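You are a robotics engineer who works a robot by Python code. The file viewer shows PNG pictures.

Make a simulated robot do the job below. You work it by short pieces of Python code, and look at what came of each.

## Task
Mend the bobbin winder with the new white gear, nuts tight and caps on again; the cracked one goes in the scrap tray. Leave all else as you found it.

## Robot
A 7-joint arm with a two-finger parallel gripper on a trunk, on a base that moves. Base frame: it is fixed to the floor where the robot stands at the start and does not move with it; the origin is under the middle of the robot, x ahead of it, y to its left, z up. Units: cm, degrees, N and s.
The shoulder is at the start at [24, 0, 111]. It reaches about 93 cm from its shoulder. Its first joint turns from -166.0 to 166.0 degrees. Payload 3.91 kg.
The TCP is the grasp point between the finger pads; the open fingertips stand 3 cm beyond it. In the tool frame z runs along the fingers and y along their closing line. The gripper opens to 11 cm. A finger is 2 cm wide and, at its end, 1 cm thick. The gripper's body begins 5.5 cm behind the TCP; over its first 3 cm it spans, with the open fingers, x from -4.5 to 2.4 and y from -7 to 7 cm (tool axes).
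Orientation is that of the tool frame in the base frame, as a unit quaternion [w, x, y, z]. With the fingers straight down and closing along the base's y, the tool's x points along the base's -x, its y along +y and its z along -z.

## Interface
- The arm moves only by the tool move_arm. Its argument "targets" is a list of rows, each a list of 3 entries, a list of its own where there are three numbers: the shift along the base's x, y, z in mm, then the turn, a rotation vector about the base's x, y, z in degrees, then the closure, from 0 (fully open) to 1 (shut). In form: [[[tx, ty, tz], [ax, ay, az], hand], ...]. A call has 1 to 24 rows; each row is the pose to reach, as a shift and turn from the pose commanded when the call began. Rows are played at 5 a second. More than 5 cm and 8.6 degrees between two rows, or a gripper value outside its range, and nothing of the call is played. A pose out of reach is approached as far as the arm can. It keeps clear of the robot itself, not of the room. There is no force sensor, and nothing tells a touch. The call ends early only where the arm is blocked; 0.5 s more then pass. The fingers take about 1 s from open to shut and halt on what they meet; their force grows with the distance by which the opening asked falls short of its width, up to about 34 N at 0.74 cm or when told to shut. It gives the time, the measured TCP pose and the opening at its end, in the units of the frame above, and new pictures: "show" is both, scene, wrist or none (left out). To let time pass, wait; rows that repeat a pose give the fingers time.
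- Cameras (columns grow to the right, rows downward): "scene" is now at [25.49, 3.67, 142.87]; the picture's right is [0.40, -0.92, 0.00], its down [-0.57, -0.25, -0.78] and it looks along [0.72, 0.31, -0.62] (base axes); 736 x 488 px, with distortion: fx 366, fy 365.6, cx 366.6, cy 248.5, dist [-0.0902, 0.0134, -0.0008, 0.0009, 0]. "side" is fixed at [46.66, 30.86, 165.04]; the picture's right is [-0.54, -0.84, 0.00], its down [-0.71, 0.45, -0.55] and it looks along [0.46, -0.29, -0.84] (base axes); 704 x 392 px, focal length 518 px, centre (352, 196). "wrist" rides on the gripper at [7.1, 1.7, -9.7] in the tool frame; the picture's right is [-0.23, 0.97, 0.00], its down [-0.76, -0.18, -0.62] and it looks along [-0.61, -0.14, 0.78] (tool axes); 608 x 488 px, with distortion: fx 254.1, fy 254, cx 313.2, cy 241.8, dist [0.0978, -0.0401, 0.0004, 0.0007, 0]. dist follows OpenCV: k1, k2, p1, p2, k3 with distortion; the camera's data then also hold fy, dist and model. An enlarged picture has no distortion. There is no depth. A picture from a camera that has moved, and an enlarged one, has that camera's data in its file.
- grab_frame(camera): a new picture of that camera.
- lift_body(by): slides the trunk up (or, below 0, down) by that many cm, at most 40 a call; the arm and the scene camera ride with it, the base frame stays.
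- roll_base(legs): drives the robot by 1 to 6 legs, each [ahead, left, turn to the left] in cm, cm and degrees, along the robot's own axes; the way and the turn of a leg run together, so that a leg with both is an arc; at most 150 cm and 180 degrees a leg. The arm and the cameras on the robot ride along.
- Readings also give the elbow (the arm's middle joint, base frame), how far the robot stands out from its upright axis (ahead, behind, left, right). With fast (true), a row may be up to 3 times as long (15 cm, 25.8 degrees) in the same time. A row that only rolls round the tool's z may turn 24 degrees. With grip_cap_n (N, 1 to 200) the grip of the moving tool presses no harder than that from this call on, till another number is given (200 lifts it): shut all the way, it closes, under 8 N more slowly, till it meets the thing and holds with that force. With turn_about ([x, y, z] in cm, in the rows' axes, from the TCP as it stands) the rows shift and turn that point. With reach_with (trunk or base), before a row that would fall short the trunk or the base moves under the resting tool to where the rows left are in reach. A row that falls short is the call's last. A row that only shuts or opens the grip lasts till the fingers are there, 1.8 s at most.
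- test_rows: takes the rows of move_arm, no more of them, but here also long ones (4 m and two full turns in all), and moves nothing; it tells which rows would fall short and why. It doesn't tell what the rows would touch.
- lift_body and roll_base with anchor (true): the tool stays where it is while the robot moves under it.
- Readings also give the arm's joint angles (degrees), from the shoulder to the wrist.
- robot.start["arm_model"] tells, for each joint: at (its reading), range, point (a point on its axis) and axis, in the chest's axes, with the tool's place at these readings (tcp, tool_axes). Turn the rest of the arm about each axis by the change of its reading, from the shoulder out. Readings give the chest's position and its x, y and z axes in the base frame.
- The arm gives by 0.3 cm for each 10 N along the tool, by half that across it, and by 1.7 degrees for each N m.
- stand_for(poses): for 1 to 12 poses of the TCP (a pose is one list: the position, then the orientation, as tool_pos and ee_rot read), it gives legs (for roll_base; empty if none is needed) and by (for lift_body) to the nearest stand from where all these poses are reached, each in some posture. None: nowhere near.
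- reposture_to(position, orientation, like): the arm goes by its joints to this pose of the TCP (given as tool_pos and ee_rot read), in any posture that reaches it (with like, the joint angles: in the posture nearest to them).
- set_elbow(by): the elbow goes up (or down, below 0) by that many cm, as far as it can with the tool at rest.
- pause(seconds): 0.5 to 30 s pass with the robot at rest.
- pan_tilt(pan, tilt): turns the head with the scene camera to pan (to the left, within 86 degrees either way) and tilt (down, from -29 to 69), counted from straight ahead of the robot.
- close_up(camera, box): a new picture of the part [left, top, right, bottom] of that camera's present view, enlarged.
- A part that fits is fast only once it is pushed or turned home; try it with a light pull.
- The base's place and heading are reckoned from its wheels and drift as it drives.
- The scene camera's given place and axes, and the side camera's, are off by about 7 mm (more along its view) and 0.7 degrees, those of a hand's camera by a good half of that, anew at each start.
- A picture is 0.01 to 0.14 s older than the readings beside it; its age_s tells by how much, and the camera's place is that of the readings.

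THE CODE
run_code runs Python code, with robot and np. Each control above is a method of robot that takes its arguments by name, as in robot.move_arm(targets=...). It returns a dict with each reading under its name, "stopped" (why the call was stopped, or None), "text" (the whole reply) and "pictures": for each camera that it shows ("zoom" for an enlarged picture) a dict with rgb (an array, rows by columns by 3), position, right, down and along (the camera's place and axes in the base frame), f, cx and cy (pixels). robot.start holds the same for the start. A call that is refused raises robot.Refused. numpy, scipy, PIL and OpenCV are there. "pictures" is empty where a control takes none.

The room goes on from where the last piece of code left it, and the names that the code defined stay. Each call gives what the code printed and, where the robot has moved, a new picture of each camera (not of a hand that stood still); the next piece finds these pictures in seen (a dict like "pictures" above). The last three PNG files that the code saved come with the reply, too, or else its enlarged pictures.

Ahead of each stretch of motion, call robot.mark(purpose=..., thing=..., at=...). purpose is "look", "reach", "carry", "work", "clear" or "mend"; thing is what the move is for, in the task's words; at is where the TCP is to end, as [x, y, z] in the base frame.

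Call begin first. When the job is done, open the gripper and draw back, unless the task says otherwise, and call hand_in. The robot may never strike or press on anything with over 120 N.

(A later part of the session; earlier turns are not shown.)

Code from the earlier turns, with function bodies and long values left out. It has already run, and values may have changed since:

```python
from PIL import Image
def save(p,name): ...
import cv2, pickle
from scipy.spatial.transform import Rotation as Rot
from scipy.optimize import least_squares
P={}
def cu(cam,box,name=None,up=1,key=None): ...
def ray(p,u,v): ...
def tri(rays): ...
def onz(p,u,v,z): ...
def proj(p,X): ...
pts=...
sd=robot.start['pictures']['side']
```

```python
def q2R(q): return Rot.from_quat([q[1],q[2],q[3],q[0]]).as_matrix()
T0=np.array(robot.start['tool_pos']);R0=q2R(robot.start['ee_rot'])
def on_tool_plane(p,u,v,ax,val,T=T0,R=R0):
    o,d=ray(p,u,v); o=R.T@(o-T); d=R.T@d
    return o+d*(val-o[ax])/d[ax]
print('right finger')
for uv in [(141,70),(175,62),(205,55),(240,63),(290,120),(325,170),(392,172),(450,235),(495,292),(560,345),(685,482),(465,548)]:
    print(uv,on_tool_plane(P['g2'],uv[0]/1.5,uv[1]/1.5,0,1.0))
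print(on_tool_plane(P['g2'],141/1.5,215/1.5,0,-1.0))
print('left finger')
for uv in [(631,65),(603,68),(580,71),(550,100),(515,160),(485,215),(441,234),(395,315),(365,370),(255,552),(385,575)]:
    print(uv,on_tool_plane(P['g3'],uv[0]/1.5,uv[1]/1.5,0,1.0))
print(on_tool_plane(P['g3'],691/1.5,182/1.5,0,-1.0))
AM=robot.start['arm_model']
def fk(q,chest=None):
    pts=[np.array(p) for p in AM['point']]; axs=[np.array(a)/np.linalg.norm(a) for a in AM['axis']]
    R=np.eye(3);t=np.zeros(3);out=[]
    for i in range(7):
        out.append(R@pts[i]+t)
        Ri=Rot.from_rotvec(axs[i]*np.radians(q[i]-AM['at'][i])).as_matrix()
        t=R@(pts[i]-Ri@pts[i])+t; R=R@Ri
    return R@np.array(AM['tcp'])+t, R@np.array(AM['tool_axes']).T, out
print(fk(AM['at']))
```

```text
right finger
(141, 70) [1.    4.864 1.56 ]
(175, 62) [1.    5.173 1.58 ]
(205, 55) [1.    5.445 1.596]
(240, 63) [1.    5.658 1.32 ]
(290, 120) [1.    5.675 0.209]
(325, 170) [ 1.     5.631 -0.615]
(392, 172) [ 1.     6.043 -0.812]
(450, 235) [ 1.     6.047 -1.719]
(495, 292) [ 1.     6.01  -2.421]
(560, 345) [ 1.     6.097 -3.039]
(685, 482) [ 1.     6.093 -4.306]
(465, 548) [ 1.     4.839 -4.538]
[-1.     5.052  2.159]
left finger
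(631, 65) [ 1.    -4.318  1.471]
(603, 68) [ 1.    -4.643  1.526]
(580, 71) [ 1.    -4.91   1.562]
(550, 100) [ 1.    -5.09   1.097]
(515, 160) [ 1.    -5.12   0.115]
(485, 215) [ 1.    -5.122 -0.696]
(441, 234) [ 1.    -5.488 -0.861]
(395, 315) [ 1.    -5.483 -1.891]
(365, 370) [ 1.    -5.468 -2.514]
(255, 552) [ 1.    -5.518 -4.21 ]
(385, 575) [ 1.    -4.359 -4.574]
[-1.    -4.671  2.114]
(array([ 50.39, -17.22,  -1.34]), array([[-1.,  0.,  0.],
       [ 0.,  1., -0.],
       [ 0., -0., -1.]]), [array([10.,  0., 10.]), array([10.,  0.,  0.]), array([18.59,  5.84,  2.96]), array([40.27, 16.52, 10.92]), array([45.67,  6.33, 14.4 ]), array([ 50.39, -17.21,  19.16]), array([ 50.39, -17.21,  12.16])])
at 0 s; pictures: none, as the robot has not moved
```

```python
def totool(X,T=T0,R=R0): return R.T@(np.array(X)-T)
X,e=tri([ray(P['g1'],412/1.5,666/1.5),ray(P['g2'],141/1.5,70/1.5)]); print(totool(X),e)
print(on_tool_plane(P['g1'],412/1.5,666/1.5,1,5.49),on_tool_plane(P['g1'],412/1.5,666/1.5,0,1.0))
p=cu('scene',[660,300,736,375],'a.png',1.5,key='g4')
p=cu('side',[570,135,640,185],'b.png',1.5,key='g5')
for k in ['g4','g5']:
    for s in (1,-1):
        print(k,[proj(P[k],T0+R0@np.array([x,s*5.49,3.0]))*1.5 for x in (1,-1)])
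for k in ['g1','g2','g3']:
    for s in (1,-1):
        print(k,[proj(P[k],T0+R0@np.array([x,s*5.49,3.0]))*1.5 for x in (1,-1)])
```

```text
[0.205 5.253 3.786] [np.float64(0.4200891619636184), np.float64(0.4200891619636122)]
[1.558 5.49  2.982] [1.    5.259 3.522]
g4 [array([-494.291,  265.766]), array([-503.614,  166.712])]
g4 [array([424.329, 529.223]), array([383.497, 413.503])]
g5 [array([-63.626, 801.473]), array([-188.296,  677.05 ])]
g5 [array([612.136, 383.335]), array([484.449, 269.664])]
g1 [array([408.701, 639.313]), array([399.87 , 545.487])]
g1 [array([1278.842,  888.867]), array([1240.165,  779.254])]
g2 [array([162.336,  -5.343]), array([159.18, 167.31])]
g2 [array([-847.541,  208.62 ]), array([-772.571,  347.728])]
g3 [array([1577.736, -203.714]), array([1574.585,  -31.361])]
g3 [array([569.609,   9.878]), array([644.449, 148.744])]
at 0 s; pictures: a.png, b.png
```

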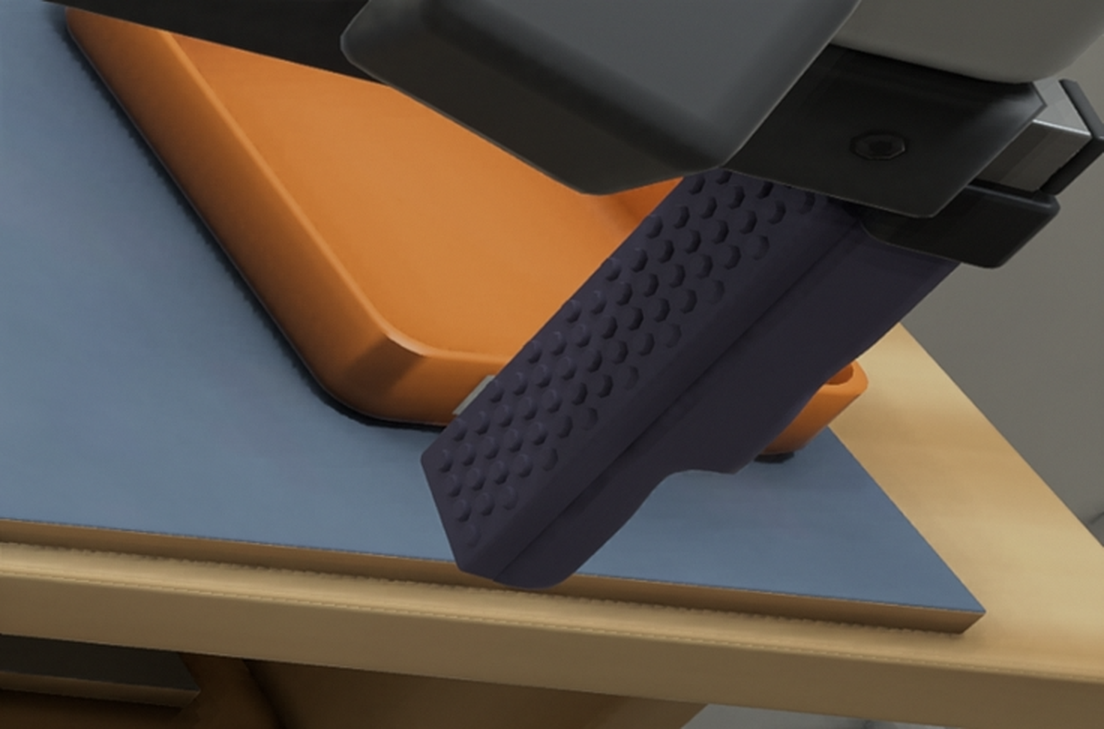

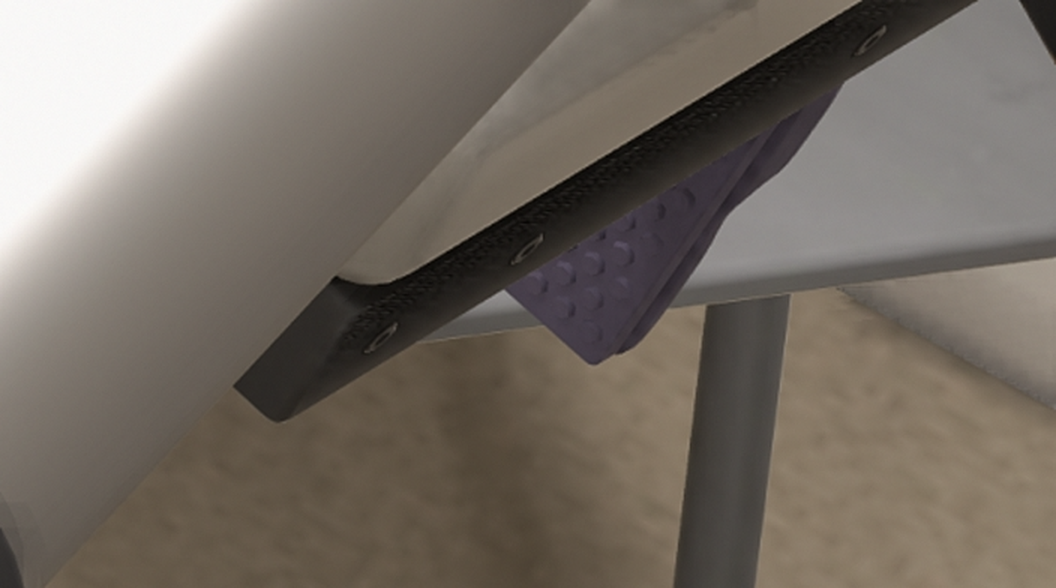

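```python
robot.mark(purpose='reach',thing='bobbin winder',at=[91.5,-11,109.7])
r=robot.roll_base(legs=[[22.9,-16.9,17.0]]); print(r['text'])
r=robot.pan_tilt(pan=0,tilt=46); print(r['text'])
last=r
```

```text
clock: 2.3
tool_pos: [91.91, -11.21, 109.64]
ee_rot: [0.0, -0.149, 0.989, 0.0]
grip_width: 10.98
joint angles: [-34.2, 105.9, 72.1, 108.3, 68.9, 101.2, 101.4]
elbow: [72.05, 17.99, 122.12]
trunk travel left (down, up): [-62.5, 5.7]
robot x, y, heading: [25.42, -13.52, 17.2]
stands out: [68.9, 34.0, 34.0, 34.0]
chest position: [38.79, -9.57, 110.94]
chest axes: [[0.9551, 0.2963, -0.0004], [-0.2963, 0.9551, 0.0001], [0.0004, 0.0, 1.0]]
head pan, tilt: [23.4, 38.4]
clock: 3.6
tool_pos: [91.92, -11.22, 109.67]
ee_rot: [0.0, -0.149, 0.989, 0.0]
grip_width: 10.98
joint angles: [-34.2, 105.9, 72.1, 108.3, 68.9, 101.2, 101.4]
elbow: [72.05, 17.99, 122.12]
trunk travel left (down, up): [-62.5, 5.7]
robot x, y, heading: [25.47, -13.54, 17.2]
stands out: [68.9, 34.0, 34.0, 34.0]
chest position: [38.81, -9.59, 110.95]
chest axes: [[0.955, 0.2965, 0.0], [-0.2965, 0.955, 0.0], [0.0, 0.0, 1.0]]
head pan, tilt: [0.1, 46.0]
at 4 s; pictures: scene, wrist, side
```

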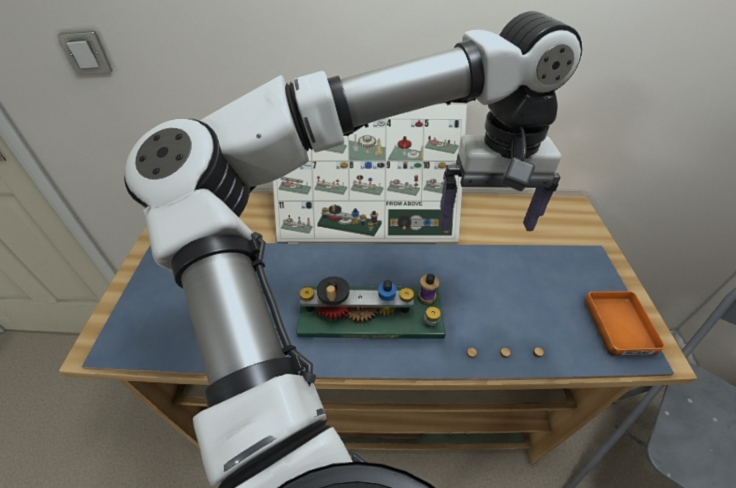

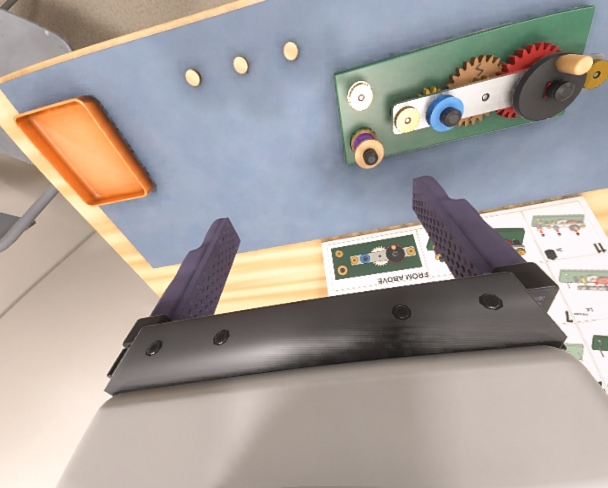

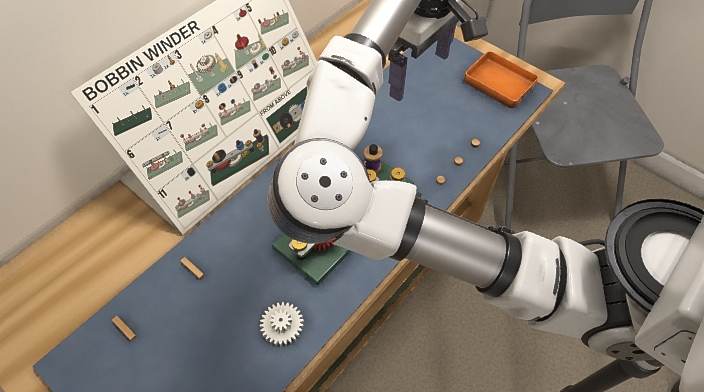

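```python
def camR(p): return np.stack([p['right'],p['down'],p['along']],1)
def state(r=None):
    r=r or last
    return np.array(r['tool_pos']),q2R(r['ee_rot'])
T,R=state(); w=seen['wrist']
print(R.T@(w['position']-T)); print(R.T@camR(w)); print(R0.T@camR(robot.start['pictures']['wrist']))
r=robot.grab_frame(camera='wrist'); print(r['text'],r.keys()); print(r['pictures']['wrist']['position'],w['position'])
cu('wrist',[335,75,445,175],'a.png',1.5,key='w1a')
cu('wrist',[455,25,608,135],'b.png',1.5,key='w1b')
cu('scene',[290,255,455,345],'c.png',1.5,key='sc1')
```

```text
[ 7.056  1.652 -9.55 ]
[[-0.224 -0.761 -0.608]
 [ 0.975 -0.176 -0.139]
 [-0.001 -0.624  0.781]]
[[-0.226 -0.762 -0.607]
 [ 0.974 -0.176 -0.142]
 [ 0.001 -0.624  0.782]]
taken dict_keys(['stopped', 'text', 'taken', 'pictures'])
[ 84.69 -11.72 119.22] [ 84.69 -11.72 119.22]
at 4 s; pictures: a.png, b.png, c.png
```

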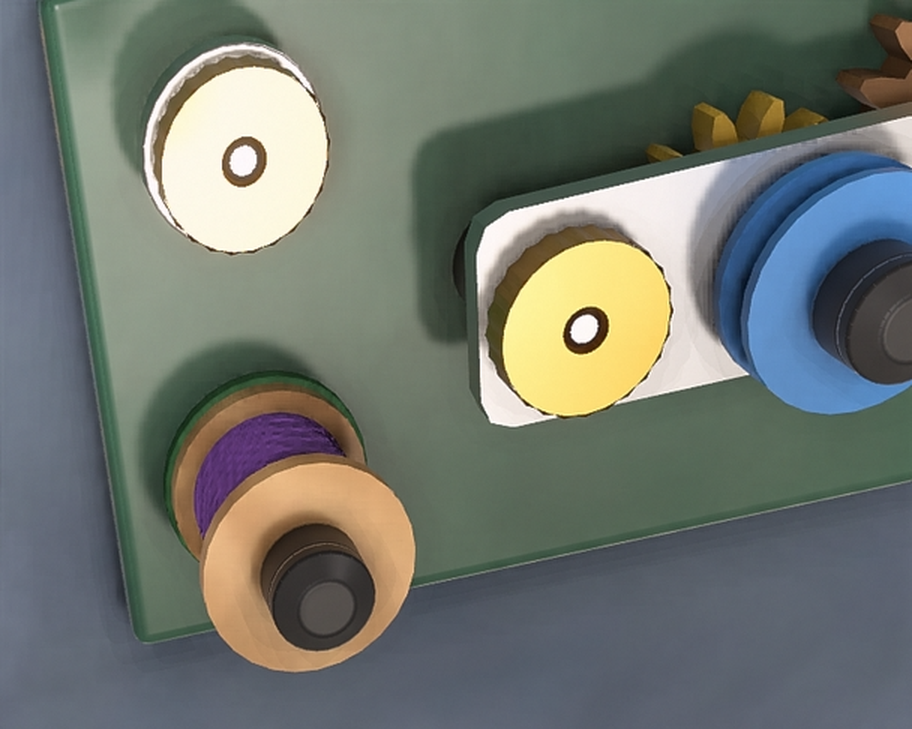

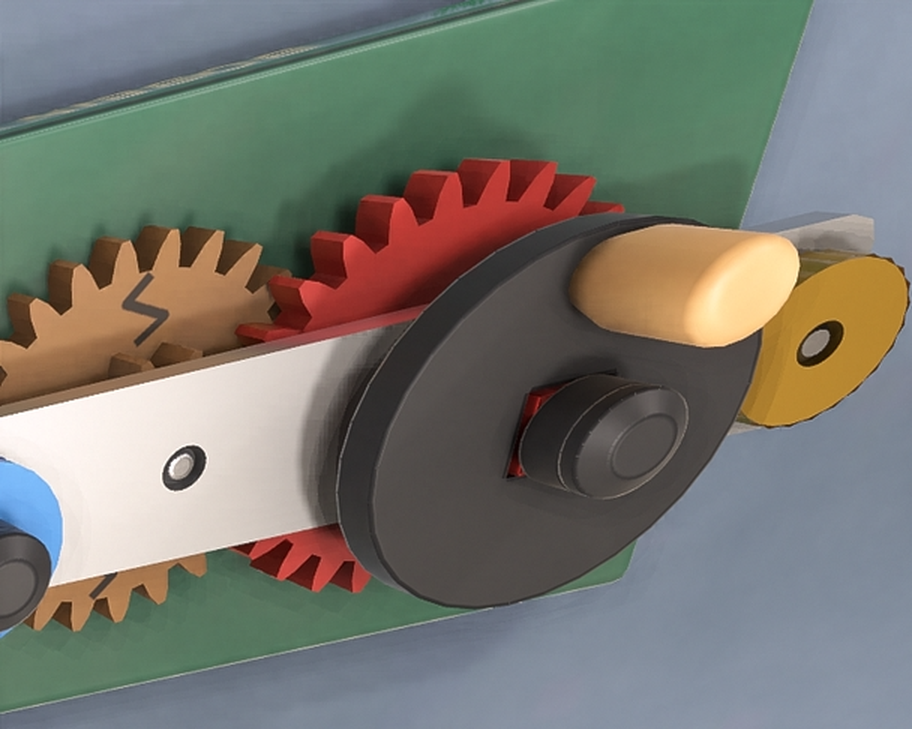

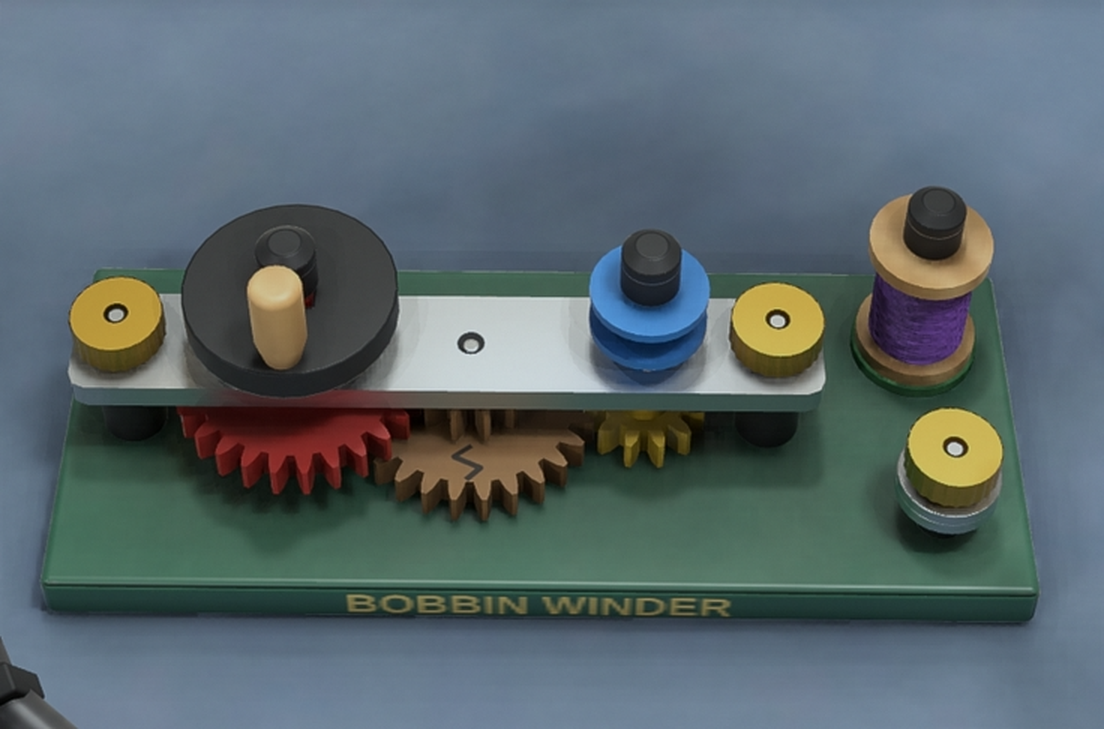

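```python
from scipy.ndimage import map_coordinates, gaussian_filter
import copy
CORR={'wrist':np.zeros(6),'scene':np.zeros(6),'side':np.zeros(6)}
def corr(p,c=None):
    if p.get('corrected'): return p
    c=CORR[p['cam']] if c is None else c
    Rc=camR(p); U,_,Vt=np.linalg.svd(Rc); Rc=U@Vt
    q=dict(p); q['position']=np.array(p['position'])+Rc@c[:3]
    R2=Rc@Rot.from_rotvec(np.radians(c[3:6])).as_matrix()
    q['right'],q['down'],q['along']=R2[:,0],R2[:,1],R2[:,2]; q['corrected']=True
    return q
def onz_many(p,uv,z):
    uv=np.atleast_2d(uv)
    d=np.outer((uv[:,0]-p['cx'])/p['f'],p['right'])+np.outer((uv[:,1]-p['cy'])/p['f'],p['down'])+p['along']
    return p['position']+d*((z-p['position'][2])/d[:,2])[:,None]
def fitcirc(p,C,r,search=(0.35,0.15,0.06),ang=None,fixr=False,n=180,sig=1.0,ch=None):
    """fit horizontal circle at height C[2]; returns centre, r, rms, inlier px"""
    img=gaussian_filter(p['rgb'].astype(float),(sig,sig,0)); C=np.array(C,float)
    a=np.radians(np.linspace(0,360,n,endpoint=False) if ang is None else np.concatenate([np.arange(a0,a1,360/n) for a0,a1 in ang]))
    H,W=img.shape[:2]; rng=np.random.default_rng(0)
    for s in search:
        ds=np.linspace(-s,s,61); rr=r+ds
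        X=C+np.stack([np.cos(a)[:,None]*rr,np.sin(a)[:,None]*rr,np.zeros((len(a),len(rr)))],-1)
        uv=proj(p,X)
        ok=(uv[...,0].min(1)>1)&(uv[...,0].max(1)<W-2)&(uv[...,1].min(1)>1)&(uv[...,1].max(1)<H-2)
        v=np.stack([map_coordinates(img[...,k],[uv[...,1],uv[...,0]],order=1) for k in range(3)],-1)
        g=np.gradient(v,axis=1)
        g=np.linalg.norm(g,axis=-1) if ch is None else g@np.array(ch,float)
        g=gaussian_filter(g,(0,1.0))
        i=np.clip(g.argmax(1),1,len(ds)-2); j=np.arange(len(a))
        ok&=(g.argmax(1)>0)&(g.argmax(1)<len(ds)-1)
        den=g[j,i-1]-2*g[j,i]+g[j,i+1]; off=np.clip(np.where(np.abs(den)>1e-9,0.5*(g[j,i-1]-g[j,i+1])/np.where(np.abs(den)>1e-9,den,1),0),-1,1)
        rad=rr[i]+off*(ds[1]-ds[0]); Q=(C[:2]+np.stack([np.cos(a)*rad,np.sin(a)*rad],1))[ok]
        if len(Q)<8: return None
        best=None; tol=max(0.02,s*0.08)
        for it in range(300):
            S=Q[rng.choice(len(Q),3,replace=False)]
            A=np.c_[2*S,np.ones(3)]
            try: sol=np.linalg.solve(A,(S**2).sum(1))
            except: continue
            c=sol[:2]; r2=sol[2]+c@c
            if r2<=0: continue
            r_=np.sqrt(r2)
            if abs(r_-r)>(0.06*r if fixr else max(0.2*r,0.05)): continue
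            m=(np.abs(np.linalg.norm(Q-c,axis=1)-r_)<tol).sum()
            if best is None or m>best[0]: best=(m,c,r_)
        if best is None: return None
        inl=np.abs(np.linalg.norm(Q-best[1],axis=1)-best[2])<tol*1.3
        f=(lambda x:np.linalg.norm(Q[inl]-x[:2],axis=1)-x[2])
        sol=least_squares(f,[*best[1],best[2]],loss='soft_l1',f_scale=0.01)
        C[:2]=sol.x[:2]; r=sol.x[2]
    px=proj(p,np.c_[Q[inl],np.full(inl.sum(),C[2])])
    return dict(C=C.copy(),r=r,rms=np.sqrt(np.mean(f(sol.x)**2)),frac=inl.sum()/len(a),px=px,uv=proj(p,C))
def rawproj(cam,X):
    """pixel of X in the present plain picture of cam"""
    p=dict(robot.grab_frame(camera=cam)['pictures'][cam]); p['cam']=cam; q=corr(p)
    d=(np.array(X)-q['position'])@camR(q); x=d[...,0]/d[...,2]; y=d[...,1]/d[...,2]
    k=p.get('dist',np.zeros(5)); r2=x*x+y*y; s=1+k[0]*r2+k[1]*r2*r2
    return np.stack([p['cx']+p['f']*x*s,p['cy']+p['f']*y*s],-1),d[...,2],p
def look(cam,X,half=3.0,name=None,up=1.5,key=None):
    uv,z,p=rawproj(cam,X); H,W=p['rgb'].shape[:2]
    h=max(half*p['f']/z,H/12); w=h*W/H
    w=min(w,W/2);h=min(h,H/2)
    if not(-5<uv[0]<W+5 and -5<uv[1]<H+5): return None
    u=np.clip(uv[0],w,W-w); v=np.clip(uv[1],h,H-h)
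    return cu(cam,[u-w,v-h,u+w,v+h],name,up,key)
def draw(p,circs=(),name='a.png',up=1.5,pts=(),lines=()):
    im=cv2.resize(p['rgb'],None,fx=up,fy=up,interpolation=cv2.INTER_CUBIC); a=np.linspace(0,2*np.pi,73)
    f=lambda uv:((np.array(uv)+0.5)*up-0.5)
    for C,r in circs:
        uv=f(proj(p,np.array(C)+np.stack([r*np.cos(a),r*np.sin(a),0*a],1)))
        for k in range(0,72,2): cv2.line(im,tuple((uv[k]*16).astype(int)),tuple((uv[k+1]*16).astype(int)),(0,255,0),1,cv2.LINE_AA,4)
        cv2.circle(im,tuple((f(proj(p,C))*16).astype(int)),24,(255,0,255),-1,cv2.LINE_AA,4)
    for X in pts: cv2.circle(im,tuple((f(proj(p,X))*16).astype(int)),32,(0,255,255),-1,cv2.LINE_AA,4)
    for A,B in lines: cv2.line(im,tuple((f(proj(p,A))*16).astype(int)),tuple((f(proj(p,B))*16).astype(int)),(0,255,255),1,cv2.LINE_AA,4)
    if name: Image.fromarray(im).save(name)
    return im
# rough re-triangulation in the present frame
W=lambda k,u,v: ray(P[k],u/1.5,v/1.5)
for n,a,b in [('nutR',('w1a',586,330),('sc1',778,319)),('nutT',('w1a',244,161),('sc1',955,447)),('mid',('w1b',184,467),('sc1',470,343)),('nutL',('w1b',819,343),('sc1',116,313)),('capC',('w1b',644,446),('sc1',285,243)),('capS',('w1a',327,608),('sc1',938,202))]:
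    print(n,*tri([W(*a),W(*b)]))
```

```text
nutR [91.514 -0.709 87.099] [np.float64(0.42239188930369626), np.float64(0.42239188930369487)]
nutT [89.922 -6.17  85.334] [np.float64(0.4294863397454527), np.float64(0.4294863397454601)]
mid [89.01   7.515 85.903] [np.float64(0.38624714524351056), np.float64(0.38624714524349657)]
nutL [86.154 16.971 87.183] [np.float64(0.3541452953343653), np.float64(0.3541452953343562)]
capC [87.547 12.198 90.445] [np.float64(0.36413207058080094), np.float64(0.36413207058082586)]
capS [95.492 -4.266 88.924] [np.float64(0.42982315696581724), np.float64(0.42982315696581025)]
at 4 s; pictures: none, as the robot has not moved
```

```python
OBS=[]   # dict(view,cam,name,p,uv,r,C)
def addobs(view,name,p,res):
    global OBS
    OBS=[o for o in OBS if not(o['view']==view and o['cam']==p['cam'] and o['name']==name)]
    meta={k:v for k,v in p.items() if k!='rgb'}
    OBS.append(dict(view=view,cam=p['cam'],name=name,p=meta,uv=np.array(res['uv']),r=res.get('r'),dist=res.get('dist')))
RAD={'nutL':1.2,'nutR':1.2,'nutT':1.2,'mid':0.35,'bob':1.5,'spool':1.6,'crank':2.8,'d1':0.9,'d2':0.9,'d3':0.9}
ZZ={'nutL':87.3,'nutR':87.3,'nutT':85.7,'mid':86.2,'bob':88.8,'spool':87.5,'crank':88.6,'d1':81.6,'d2':81.6,'d3':81.6}
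def fit_at(view,name,p,u,v,search=None,**kw):
    q=corr(p); C=onz(q,u,v,ZZ[name]); r=RAD[name]
    res=fitcirc(q,C,r,search=search or ((0.12,0.08,0.05) if r<0.5 else (0.25,0.12,0.06)),**kw)
    if res is None: print(name,'no fit'); return None
    res['dist']=np.linalg.norm(res['C']-q['position']); addobs(view,name,p,res)
    print(view,p['cam'],name,res['C'],'r %.3f rms %.3f frac %.2f'%(res['r'],res['rms'],res['frac']))
    return res
def show(p,ress,name,up=1.5): return draw(corr(p),[(x['C'],x['r']) for x in ress if x],name,up)
cu('wrist',[395,70,505,160],key='w1c'); cu('wrist',[170,20,310,110],key='w1d'); cu('scene',[455,330,555,375],key='sc1d')
A=[fit_at(1,n,P['w1a'],u/1.5,v/1.5) for n,u,v in [('nutR',586,330),('nutT',244,161),('spool',308,562)]]
B=[fit_at(1,n,P['w1b'],u/1.5,v/1.5) for n,u,v in [('nutL',819,343),('mid',184,467),('crank',565,412)]]
C=[fit_at(1,n,P['sc1'],u/1.5,v/1.5) for n,u,v in [('nutL',116,313),('nutR',778,319),('nutT',955,447),('mid',470,343),('crank',290,290),('bob',650,286),('spool',931,241)]]
show(P['w1b'],B,'a.png',1.2); show(P['sc1'],C,'b.png')
ims=[cv2.resize(P[k]['rgb'],(608,486)) for k in ['w1c','w1d']]; Image.fromarray(np.vstack([np.hstack(ims),np.pad(P['sc1d']['rgb'],((0,0),(0,1216-736),(0,0)))])).save('c.png')
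print([P[k]['rgb'].shape for k in ['w1c','w1d','sc1d']])
```

```text
1 wrist nutR [91.696 -0.365 87.3  ] r 1.289 rms 0.010 frac 0.76
1 wrist nutT [90.015 -5.829 85.7  ] r 1.270 rms 0.005 frac 0.94
1 wrist spool [95.628 -3.946 87.5  ] r 1.746 rms 0.006 frac 1.00
1 wrist nutL [86.352 17.305 87.3  ] r 1.293 rms 0.011 frac 0.51
1 wrist mid [89.183  7.728 86.2  ] r 0.382 rms 0.007 frac 1.00
1 wrist crank [87.775 12.507 88.6  ] r 2.960 rms 0.012 frac 0.72
1 scene nutL [85.764 16.641 87.3  ] r 1.261 rms 0.010 frac 0.88
1 scene nutR [91.079 -1.074 87.3  ] r 1.265 rms 0.011 frac 0.92
1 scene nutT [89.486 -6.554 85.7  ] r 1.273 rms 0.009 frac 0.95
1 scene mid [88.505  7.107 86.2  ] r 0.380 rms 0.011 frac 0.96
1 scene crank [87.175 11.877 88.6  ] r 2.955 rms 0.011 frac 0.66
1 scene bob [89.95   2.389 88.8  ] r 1.646 rms 0.010 frac 0.77
1 scene spool [94.988 -4.65  87.5  ] r 1.753 rms 0.010 frac 0.84
[(486, 608, 3), (486, 608, 3), (486, 736, 3)]
at 4 s; pictures: a.png, b.png, c.png
```

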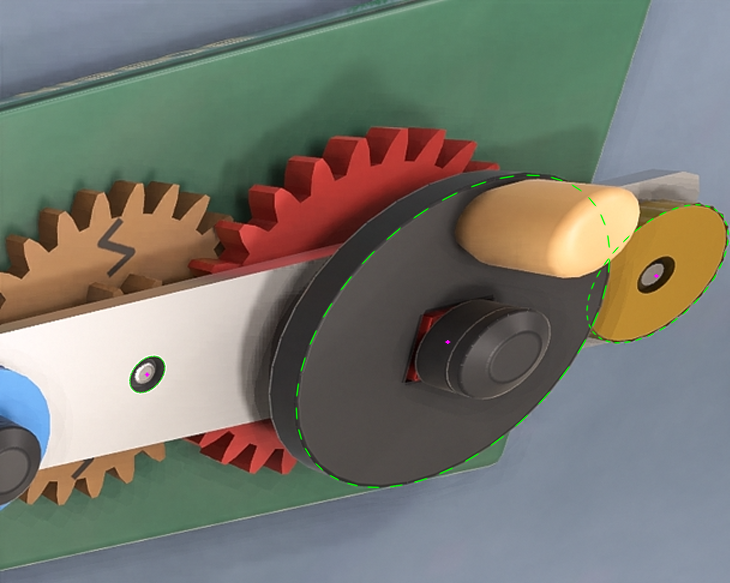

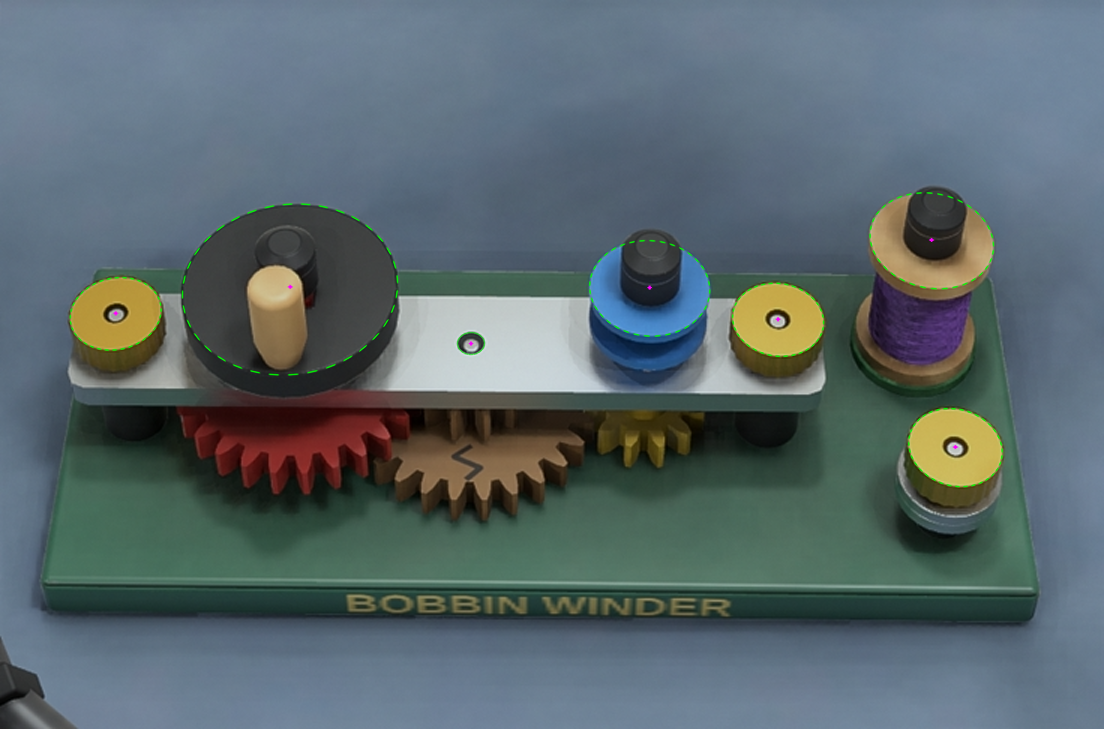

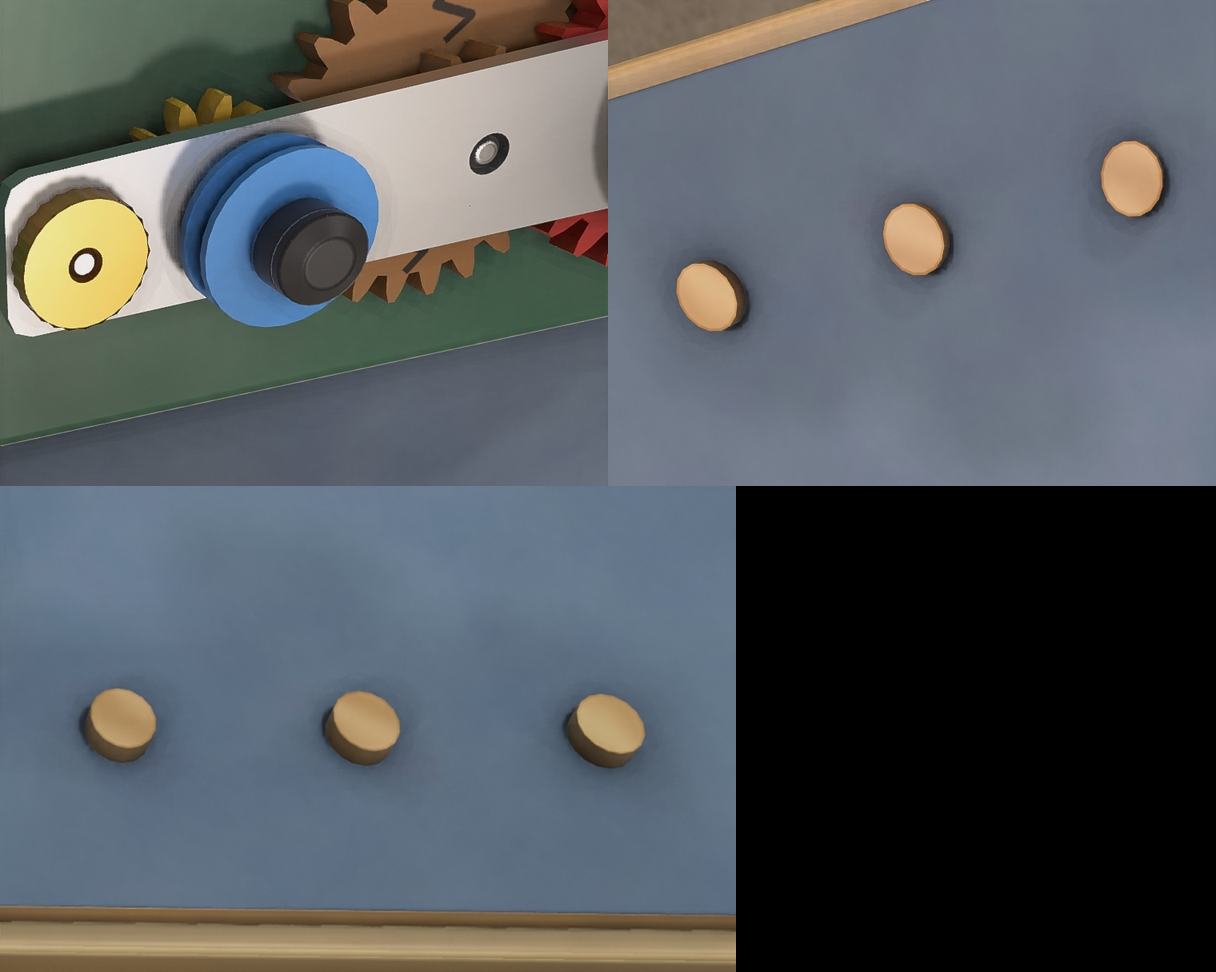

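```python
RAD.update(nutL=1.27,nutR=1.27,nutT=1.27,mid=0.38,bob=1.64,spool=1.75,crank=2.96,d1=0.95,d2=0.95,d3=0.95)
fit_at(1,'bob',P['w1c'],290,235)
for n,u,v in [('d3',708-608,296),('d2',914-608,238),('d1',1131-608,178)]: fit_at(1,n,P['w1d'],u,v)
for n,u,v in [('d1',123,718-486),('d2',366,720-486),('d3',610,723-486)]: fit_at(1,n,P['sc1d'],u,v)
for n,u,v in [('nutL',88,170.5),('nutR',518,204.5),('nutT',640,290.5),('mid',312.5,208.5),('crank',206,160),('bob',440,175),('spool',615,168)]: fit_at(0,n,P['sc0'],u,v)
A=[fit_at(0,n,P['sd0'],u,v) for n,u,v in [('nutL',233,280.5),('nutR',415,105),('nutT',491,100),('mid',335,192),('crank',283,221),('bob',382,125),('spool',426,45),('d1',602,116),('d2',649,66),('d3',693,19)]]
for n,u,v in [('d1',149,213),('d3',563,251)]: fit_at(0,n,P['sc_discs'],u,v)
fit_at(0,'nutT',P['g2'],135/1.5,473/1.5)
T,R=state()
def tipsheet(cam,key,name,half=2.0,open_=None):
    ims=[]
    for s in (1,-1):
        p=look(cam,T+R@np.array([0,s*(open_ or last['grip_width'])/2,2.6]),half,key=key+('p' if s>0 else 'm'))
        ims.append(p['rgb'])
    im=np.hstack(ims); im=(255*(im/255.)**0.65).astype(np.uint8); Image.fromarray(im).save(name); print(im.shape)
tipsheet('wrist','tw1','a.png'); tipsheet('scene','ts1','b.png'); tipsheet('side','td1','c.png')
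```

```text
1 wrist bob [90.606  3.013 88.8  ] r 1.638 rms 0.007 frac 0.91
1 wrist d3 [ 90.263 -26.011  81.6  ] r 0.812 rms 0.007 frac 1.00
1 wrist d2 [ 88.477 -20.091  81.6  ] r 0.813 rms 0.006 frac 1.00
1 wrist d1 [ 86.694 -14.174  81.6  ] r 0.813 rms 0.007 frac 1.00
1 scene d1 [ 85.953 -14.93   81.6  ] r 0.821 rms 0.008 frac 1.00
1 scene d2 [ 87.733 -20.894  81.6  ] r 0.822 rms 0.008 frac 1.00
1 scene d3 [ 89.522 -26.868  81.6  ] r 0.819 rms 0.008 frac 1.00
0 scene nutL [86.316 16.324 87.3  ] r 1.255 rms 0.012 frac 0.81
0 scene nutR [91.649 -1.407 87.3  ] r 1.260 rms 0.012 frac 0.83
0 scene nutT [90.142 -6.906 85.7  ] r 1.271 rms 0.012 frac 0.86
0 scene mid [89.02   6.821 86.2  ] r 0.367 rms 0.012 frac 0.72
0 scene crank [87.7   11.557 88.6  ] r 2.956 rms 0.013 frac 0.61
0 scene bob [90.461  2.086 88.8  ] r 1.641 rms 0.012 frac 0.83
0 scene spool [95.519 -4.968 87.5  ] r 1.745 rms 0.012 frac 0.67
0 side nutL [86.341 16.292 87.3  ] r 1.266 rms 0.012 frac 0.68
0 side nutR [91.645 -1.358 87.3  ] r 1.271 rms 0.013 frac 0.73
0 side nutT [90.025 -6.874 85.7  ] r 1.266 rms 0.013 frac 0.79
0 side mid [89.101  6.868 86.2  ] r 0.374 rms 0.013 frac 0.67
0 side crank [87.771 11.549 88.6  ] r 2.950 rms 0.014 frac 0.67
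0 side bob [90.531  2.131 88.8  ] r 1.649 rms 0.012 frac 0.64
0 side spool [95.561 -4.852 87.5  ] r 1.755 rms 0.013 frac 0.67
0 side d1 [ 86.589 -15.049  81.6  ] r 0.815 rms 0.012 frac 0.68
0 side d2 [ 88.365 -20.953  81.6  ] r 0.808 rms 0.013 frac 0.67
0 side d3 [ 90.141 -26.847  81.6  ] r 0.806 rms 0.012 frac 0.47
0 scene d1 [ 86.554 -15.237  81.6  ] r 0.819 rms 0.012 frac 0.94
0 scene d3 [ 90.14  -27.187  81.6  ] r 0.818 rms 0.010 frac 0.93
0 wrist nutT [91.05  -5.798 85.7  ] r 1.276 rms 0.012 frac 0.79
(486, 1216, 3)
(486, 1472, 3)
(392, 1408, 3)
at 4 s; pictures: a.png, b.png, c.png
```

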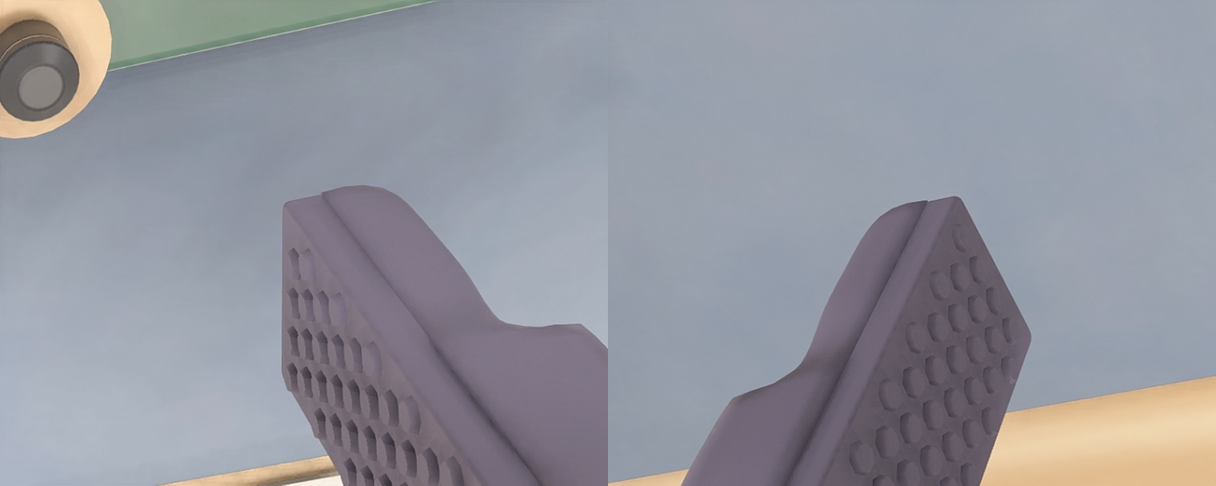

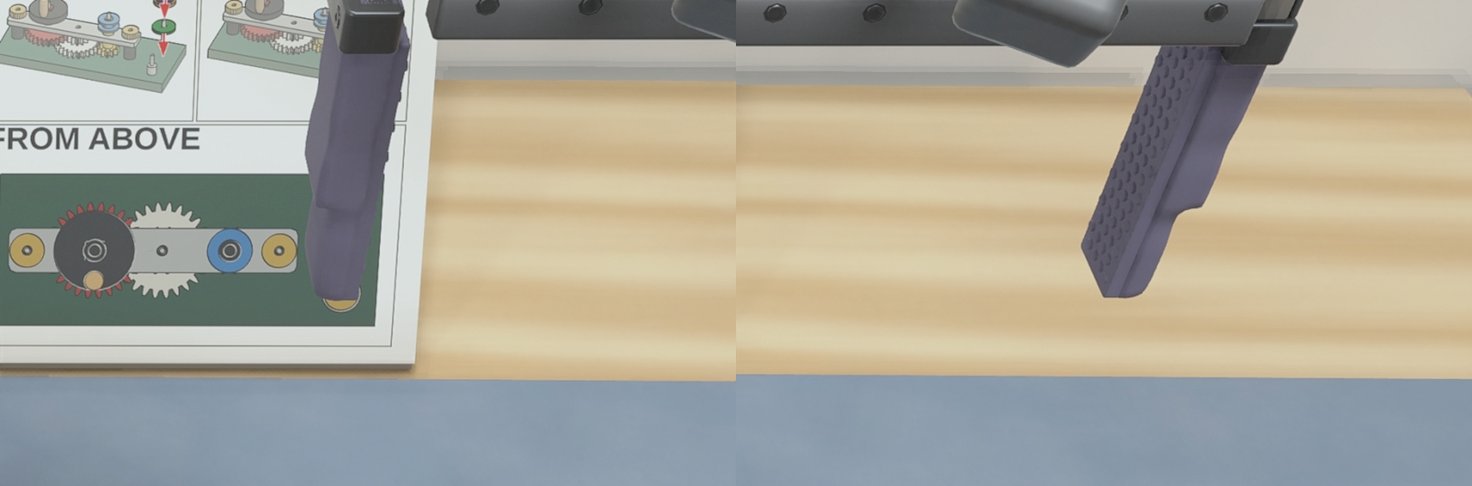

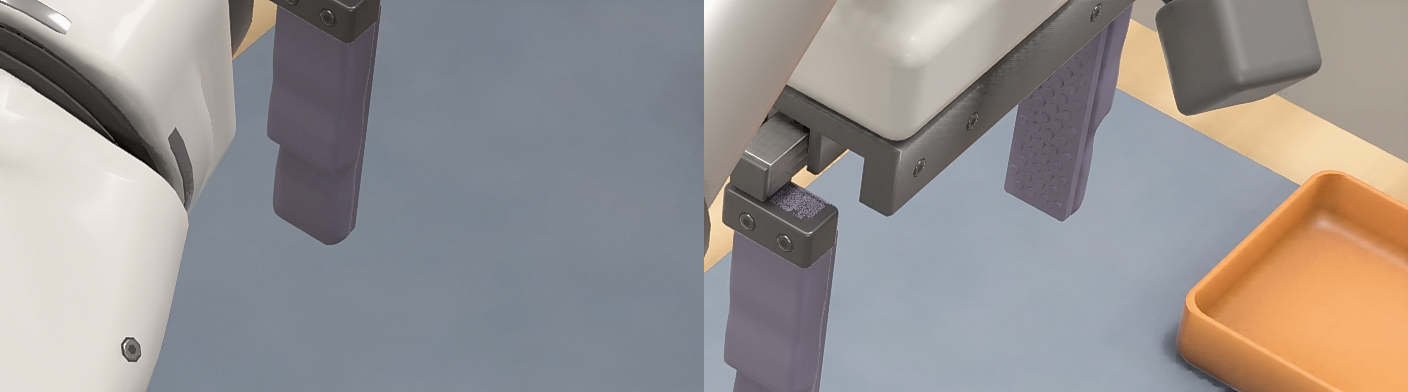

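```python
TOOL={0:(T0,R0,10.98),1:(T,R,last['grip_width'])}
TIPS=[]
def addtip(view,p,sx,sy,u,v,sig=2.0):
    TIPS.append(dict(view=view,cam=p['cam'],p={k:v_ for k,v_ in p.items() if k!='rgb'},sx=sx,sy=sy,uv=np.array([u,v],float),sig=sig))
addtip(1,P['tw1p'],1,1,283,202); addtip(1,P['tw1p'],-1,1,282,372,6); addtip(1,P['tw1m'],1,-1,351,196); addtip(1,P['tw1m'],-1,-1,424,338)
addtip(1,P['ts1p'],1,1,358,300); addtip(1,P['ts1m'],1,-1,368,297); addtip(1,P['ts1m'],-1,-1,345,248)
addtip(1,P['td1m'],1,-1,358,222); addtip(1,P['td1m'],-1,-1,300,189)
addtip(0,P['g1'],1,1,412/1.5,666/1.5); addtip(0,P['g4'],1,-1,459/1.5,571/1.5); addtip(0,P['g4'],-1,-1,420/1.5,457/1.5); addtip(0,P['g5'],1,-1,594/1.5,366/1.5)
addtip(0,P['g2'],1,1,141/1.5,70/1.5); addtip(0,P['g3'],1,-1,631/1.5,65/1.5); addtip(0,P['g3'],-1,-1,691/1.5,182/1.5)
FEAT={}
def bundle(verbose=True,ps=0.04,rs=0.07):
    global FEAT,VN,ODO,TIPP
    names=sorted({o['name'] for o in OBS}); views=sorted({(o['view'],o['cam']) for o in OBS+TIPS if o['cam']!='side'}|{(o['view'],'tool') for o in TIPS})
    cams=['wrist','scene','side']; x0=[*CORR['wrist'],*CORR['scene'],*CORR['side'],0,0,0,0.93,0.03,2.97]
    for n in names:
        if n in FEAT: x0+=list(FEAT[n])
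        else:
            o=[o for o in OBS if o['name']==n][0]; x0+=[*onz(corr(o['p']),*o['uv'],ZZ[n]),o['r'] or 1.0]
    nb=len(x0); x0+=[0]*(6*len(views)); x0=np.array(x0,float)
    def odo(X,od): # start-view frame -> present frame
        Rz=Rot.from_euler('z',od[2],degrees=True).as_matrix(); c=np.array([88,0,0]); return Rz,Rz@(np.array(X)-c)+c+np.array([od[0],od[1],0])
    def res(x,rep=False):
        cc={c:x[6*i:6*i+6] for i,c in enumerate(cams)}; od=x[18:21]; tp=x[21:24]
        F={n:x[24+4*i:28+4*i] for i,n in enumerate(names)}; vn={v:x[nb+6*i:nb+6*i+6] for i,v in enumerate(views)}
        out=[]; cache={}
        def cam(o):
            k=(o['view'],o['cam'],tuple(o['p']['position']))
            if k not in cache:
                q=corr(o['p'],cc[o['cam']]+(vn[k[:2]] if o['cam']!='side' else 0))
                if o['view']==0 and o['cam']!='side':
                    Rz,q['position']=odo(q['position'],od)
                    for a in('right','down','along'): q[a]=Rz@q[a]
                cache[k]=q
            q=dict(cache[k]); q.update(f=o['p']['f'],cx=o['p']['cx'],cy=o['p']['cy']); return q
        for o in OBS:
            q=cam(o); f=F[o['name']]; d=np.linalg.norm(f[:3]-q['position']); z=(f[:3]-q['position'])@q['along']
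            e=(proj(q,f[:3])-o['uv'])*z/q['f']; s=0.008+0.0002*d; out+=list(e/s)
            er=0
            if o['r']: er=f[3]-o['r']*d/o['dist']; out.append(er/0.02)
            if rep and np.abs(e).max()>2*s: print(o['view'],o['cam'],o['name'],e,'%.3f'%er)
        for o in TIPS:
            q=cam(o); Tt,Rt,g=TOOL[o['view']]; n=vn[(o['view'],'tool')]
            X=Tt+n[:3]+Rot.from_rotvec(np.radians(n[3:])).apply(Rt@np.array([o['sx']*tp[0],o['sy']*(g/2+tp[1]),tp[2]]))
            if o['view']==0: X=odo(X,od)[1]
            e=proj(q,X)-o['uv']; out+=list(e/o['sig'])
            if rep and np.abs(e).max()>1.5*o['sig']: print('tip',o['view'],o['cam'],o['sx'],o['sy'],e)
        out+=list(cc['wrist']/[.5,.5,.7,.5,.5,.5])+list(cc['scene']/[.7,.7,1,.7,.7,.7])+list(cc['side']/[1,1,1.2,.9,.9,.9])+list(od/[.7,.7,.7])+list((tp-[0.93,0.03,2.97])/[.1,.04,.03])
        for v in views: out+=list(vn[v]/([ps]*3+[rs]*3))
        if rep:
            return cc,od,tp,F,vn
        return np.array(out)
    sol=least_squares(res,x0,loss='soft_l1',f_scale=2.0,x_scale=0.1)
    cc,ODO,TIPP,F,VN=res(sol.x,True)
    cov=np.linalg.pinv(sol.jac.T@sol.jac); sdv=np.sqrt(np.diag(cov))
    for c in cams: CORR[c]=cc[c].copy()
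    FEAT.update({n:F[n].copy() for n in names})
    if verbose:
        print('cost',sol.cost,len(sol.fun),len(x0))
        for i,c in enumerate(cams): print(c,cc[c],'+-',sdv[6*i:6*i+6])
        print('odo',ODO,'tip',TIPP)
        for i,n in enumerate(names): print(n,F[n],'+-',sdv[24+4*i:27+4*i])
    return sol
import time; t=time.time(); sol=bundle(); print(time.time()-t)
for v in VN: print(v,VN[v])
```

```text
cost 11.688034131476595 212 100
wrist [-0.28  -0.355 -1.442  0.07  -0.151  0.165] +- [0.073 0.066 0.089 0.164 0.197 0.12 ]
scene [ 0.569 -0.155  0.318  0.316 -0.378  0.071] +- [0.19  0.151 0.219 0.151 0.191 0.125]
side [0.285 0.089 0.561 0.145 0.224 0.087] +- [0.328 0.252 0.404 0.152 0.234 0.12 ]
odo [ 0.076 -0.219 -0.022] tip [0.957 0.069 2.97 ]
bob [89.316  2.171 90.535  1.595] +- [0.089 0.095 0.137]
crank [86.595 11.354 90.408  2.866] +- [0.101 0.131 0.151]
d1 [ 85.43  -14.537  83.606   0.792] +- [0.088 0.075 0.169]
d2 [ 87.138 -20.283  83.618   0.789] +- [0.09  0.083 0.176]
d3 [ 88.846 -26.028  83.637   0.788] +- [0.094 0.099 0.177]
mid [87.952  6.771 87.988  0.365] +- [0.1   0.117 0.155]
nutL [85.222 15.974 89.179  1.229] +- [0.111 0.153 0.165]
nutR [90.326 -1.178 89.208  1.231] +- [0.09  0.087 0.141]
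nutT [88.659 -6.474 87.811  1.226] +- [0.085 0.074 0.144]
spool [94.156 -4.629 89.325  1.696] +- [0.097 0.08  0.141]
10.640944004058838
(0, 'scene') [ 0.008  0.001  0.003  0.012 -0.009 -0.007]
(0, 'tool') [-0.006 -0.019  0.013 -0.001  0.001 -0.017]
(0, 'wrist') [ 0.026 -0.008  0.003  0.001  0.021  0.009]
(1, 'scene') [-0.007 -0.002 -0.002 -0.009  0.006  0.007]
(1, 'tool') [-0.001  0.022 -0.013  0.    -0.003  0.021]
(1, 'wrist') [-0.028  0.006 -0.007  0.001 -0.025 -0.006]
at 4 s; pictures: none, as the robot has not moved
```

```python
robot.mark(purpose='reach',thing='cap on the bobbin',at=[91.9,-11.2,98.7])
last=robot.lift_body(by=-11); print(last['text'])
def survey(view,names,cams=('wrist','scene'),sheet='a.png',quiet=True):
    tiles=[]
    for cam in cams:
        for n in names:
            f=FEAT[n]; p=look(cam,f[:3],max(f[3]*1.5,1.5))
            if p is None: continue
            q=corr(p); res=fitcirc(q,f[:3],f[3],search=(0.15,0.08,0.05) if f[3]<0.5 else (0.3,0.12,0.06),fixr=f[3]>0.5)
            ok=res is not None and res['frac']>0.4 and res['rms']<0.016
            if ok:
                res['dist']=np.linalg.norm(res['C']-q['position']); addobs(view,n,p,res)
            if res is not None: print(cam,n,'d',(res['C']-f[:3])[:2],'dr %.3f frac %.2f rms %.3f'%(res['r']-f[3],res['frac'],res['rms']),'' if ok else 'DROP')
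            im=draw(q,[(res['C'],res['r'])] if res else [],None,1.0); im=cv2.resize(im,(304,243),interpolation=cv2.INTER_AREA)
            cv2.putText(im,cam[0]+' '+n+('' if ok else ' X'),(4,16),0,0.5,(255,255,0),1); tiles.append(im)
    while len(tiles)%5: tiles.append(np.zeros((243,304,3),np.uint8))
    if sheet: Image.fromarray(np.vstack([np.hstack(tiles[i:i+5]) for i in range(0,len(tiles),5)])).save(sheet)
survey(2,list(FEAT))
w=robot.grab_frame(camera='wrist')['pictures']['wrist']; T,R=state(); print(R.T@(w['position']-T))
```

```text
clock: 5.4
tool_pos: [91.92, -11.23, 98.62]
ee_rot: [0.0, -0.149, 0.989, 0.0]
grip_width: 10.98
joint angles: [-34.2, 106.3, 72.1, 108.1, 68.6, 101.2, 101.5]
elbow: [72.3, 18.26, 111.1]
trunk travel left (down, up): [-51.5, 16.7]
robot x, y, heading: [25.46, -13.54, 17.2]
stands out: [68.9, 34.0, 34.0, 34.0]
chest position: [38.82, -9.77, 99.85]
chest axes: [[0.955, 0.2965, 0.0002], [-0.2965, 0.955, 0.0], [-0.0002, 0.0, 1.0]]
head pan, tilt: [0.1, 46.0]
wrist bob d [-0.043  0.002] dr 0.004 frac 0.86 rms 0.007 
wrist d1 d [-0.094 -0.067] dr 0.002 frac 1.00 rms 0.005 
wrist d2 d [-0.095 -0.104] dr 0.004 frac 0.98 rms 0.005 
wrist d3 d [-0.1  -0.14] dr 0.007 frac 1.00 rms 0.005 
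wrist mid d [-0.037  0.015] dr 0.012 frac 0.94 rms 0.003 
wrist nutR d [-0.062 -0.018] dr 0.004 frac 0.92 rms 0.010 
wrist nutT d [-0.068 -0.04 ] dr 0.003 frac 0.94 rms 0.003 
wrist spool d [-0.035 -0.041] dr 0.004 frac 0.92 rms 0.007 
scene bob d [0.023 0.021] dr -0.001 frac 0.85 rms 0.007 
scene crank d [-0.017  0.013] dr 0.012 frac 0.74 rms 0.010 
scene d1 d [0.044 0.016] dr -0.003 frac 1.00 rms 0.008 
scene d2 d [0.049 0.016] dr -0.001 frac 0.99 rms 0.008 
scene d3 d [0.033 0.022] dr 0.003 frac 0.99 rms 0.009 
scene mid d [0.024 0.017] dr 0.006 frac 0.97 rms 0.007 
scene nutL d [0.006 0.   ] dr -0.009 frac 0.87 rms 0.008 
scene nutR d [0.003 0.005] dr -0.005 frac 0.96 rms 0.007 
scene nutT d [0.026 0.021] dr -0.000 frac 0.99 rms 0.007 
scene spool d [0.012 0.02 ] dr -0.004 frac 0.84 rms 0.007 
[ 7.144  1.606 -9.79 ]
at 5 s; pictures: scene, wrist, side, a.png
```

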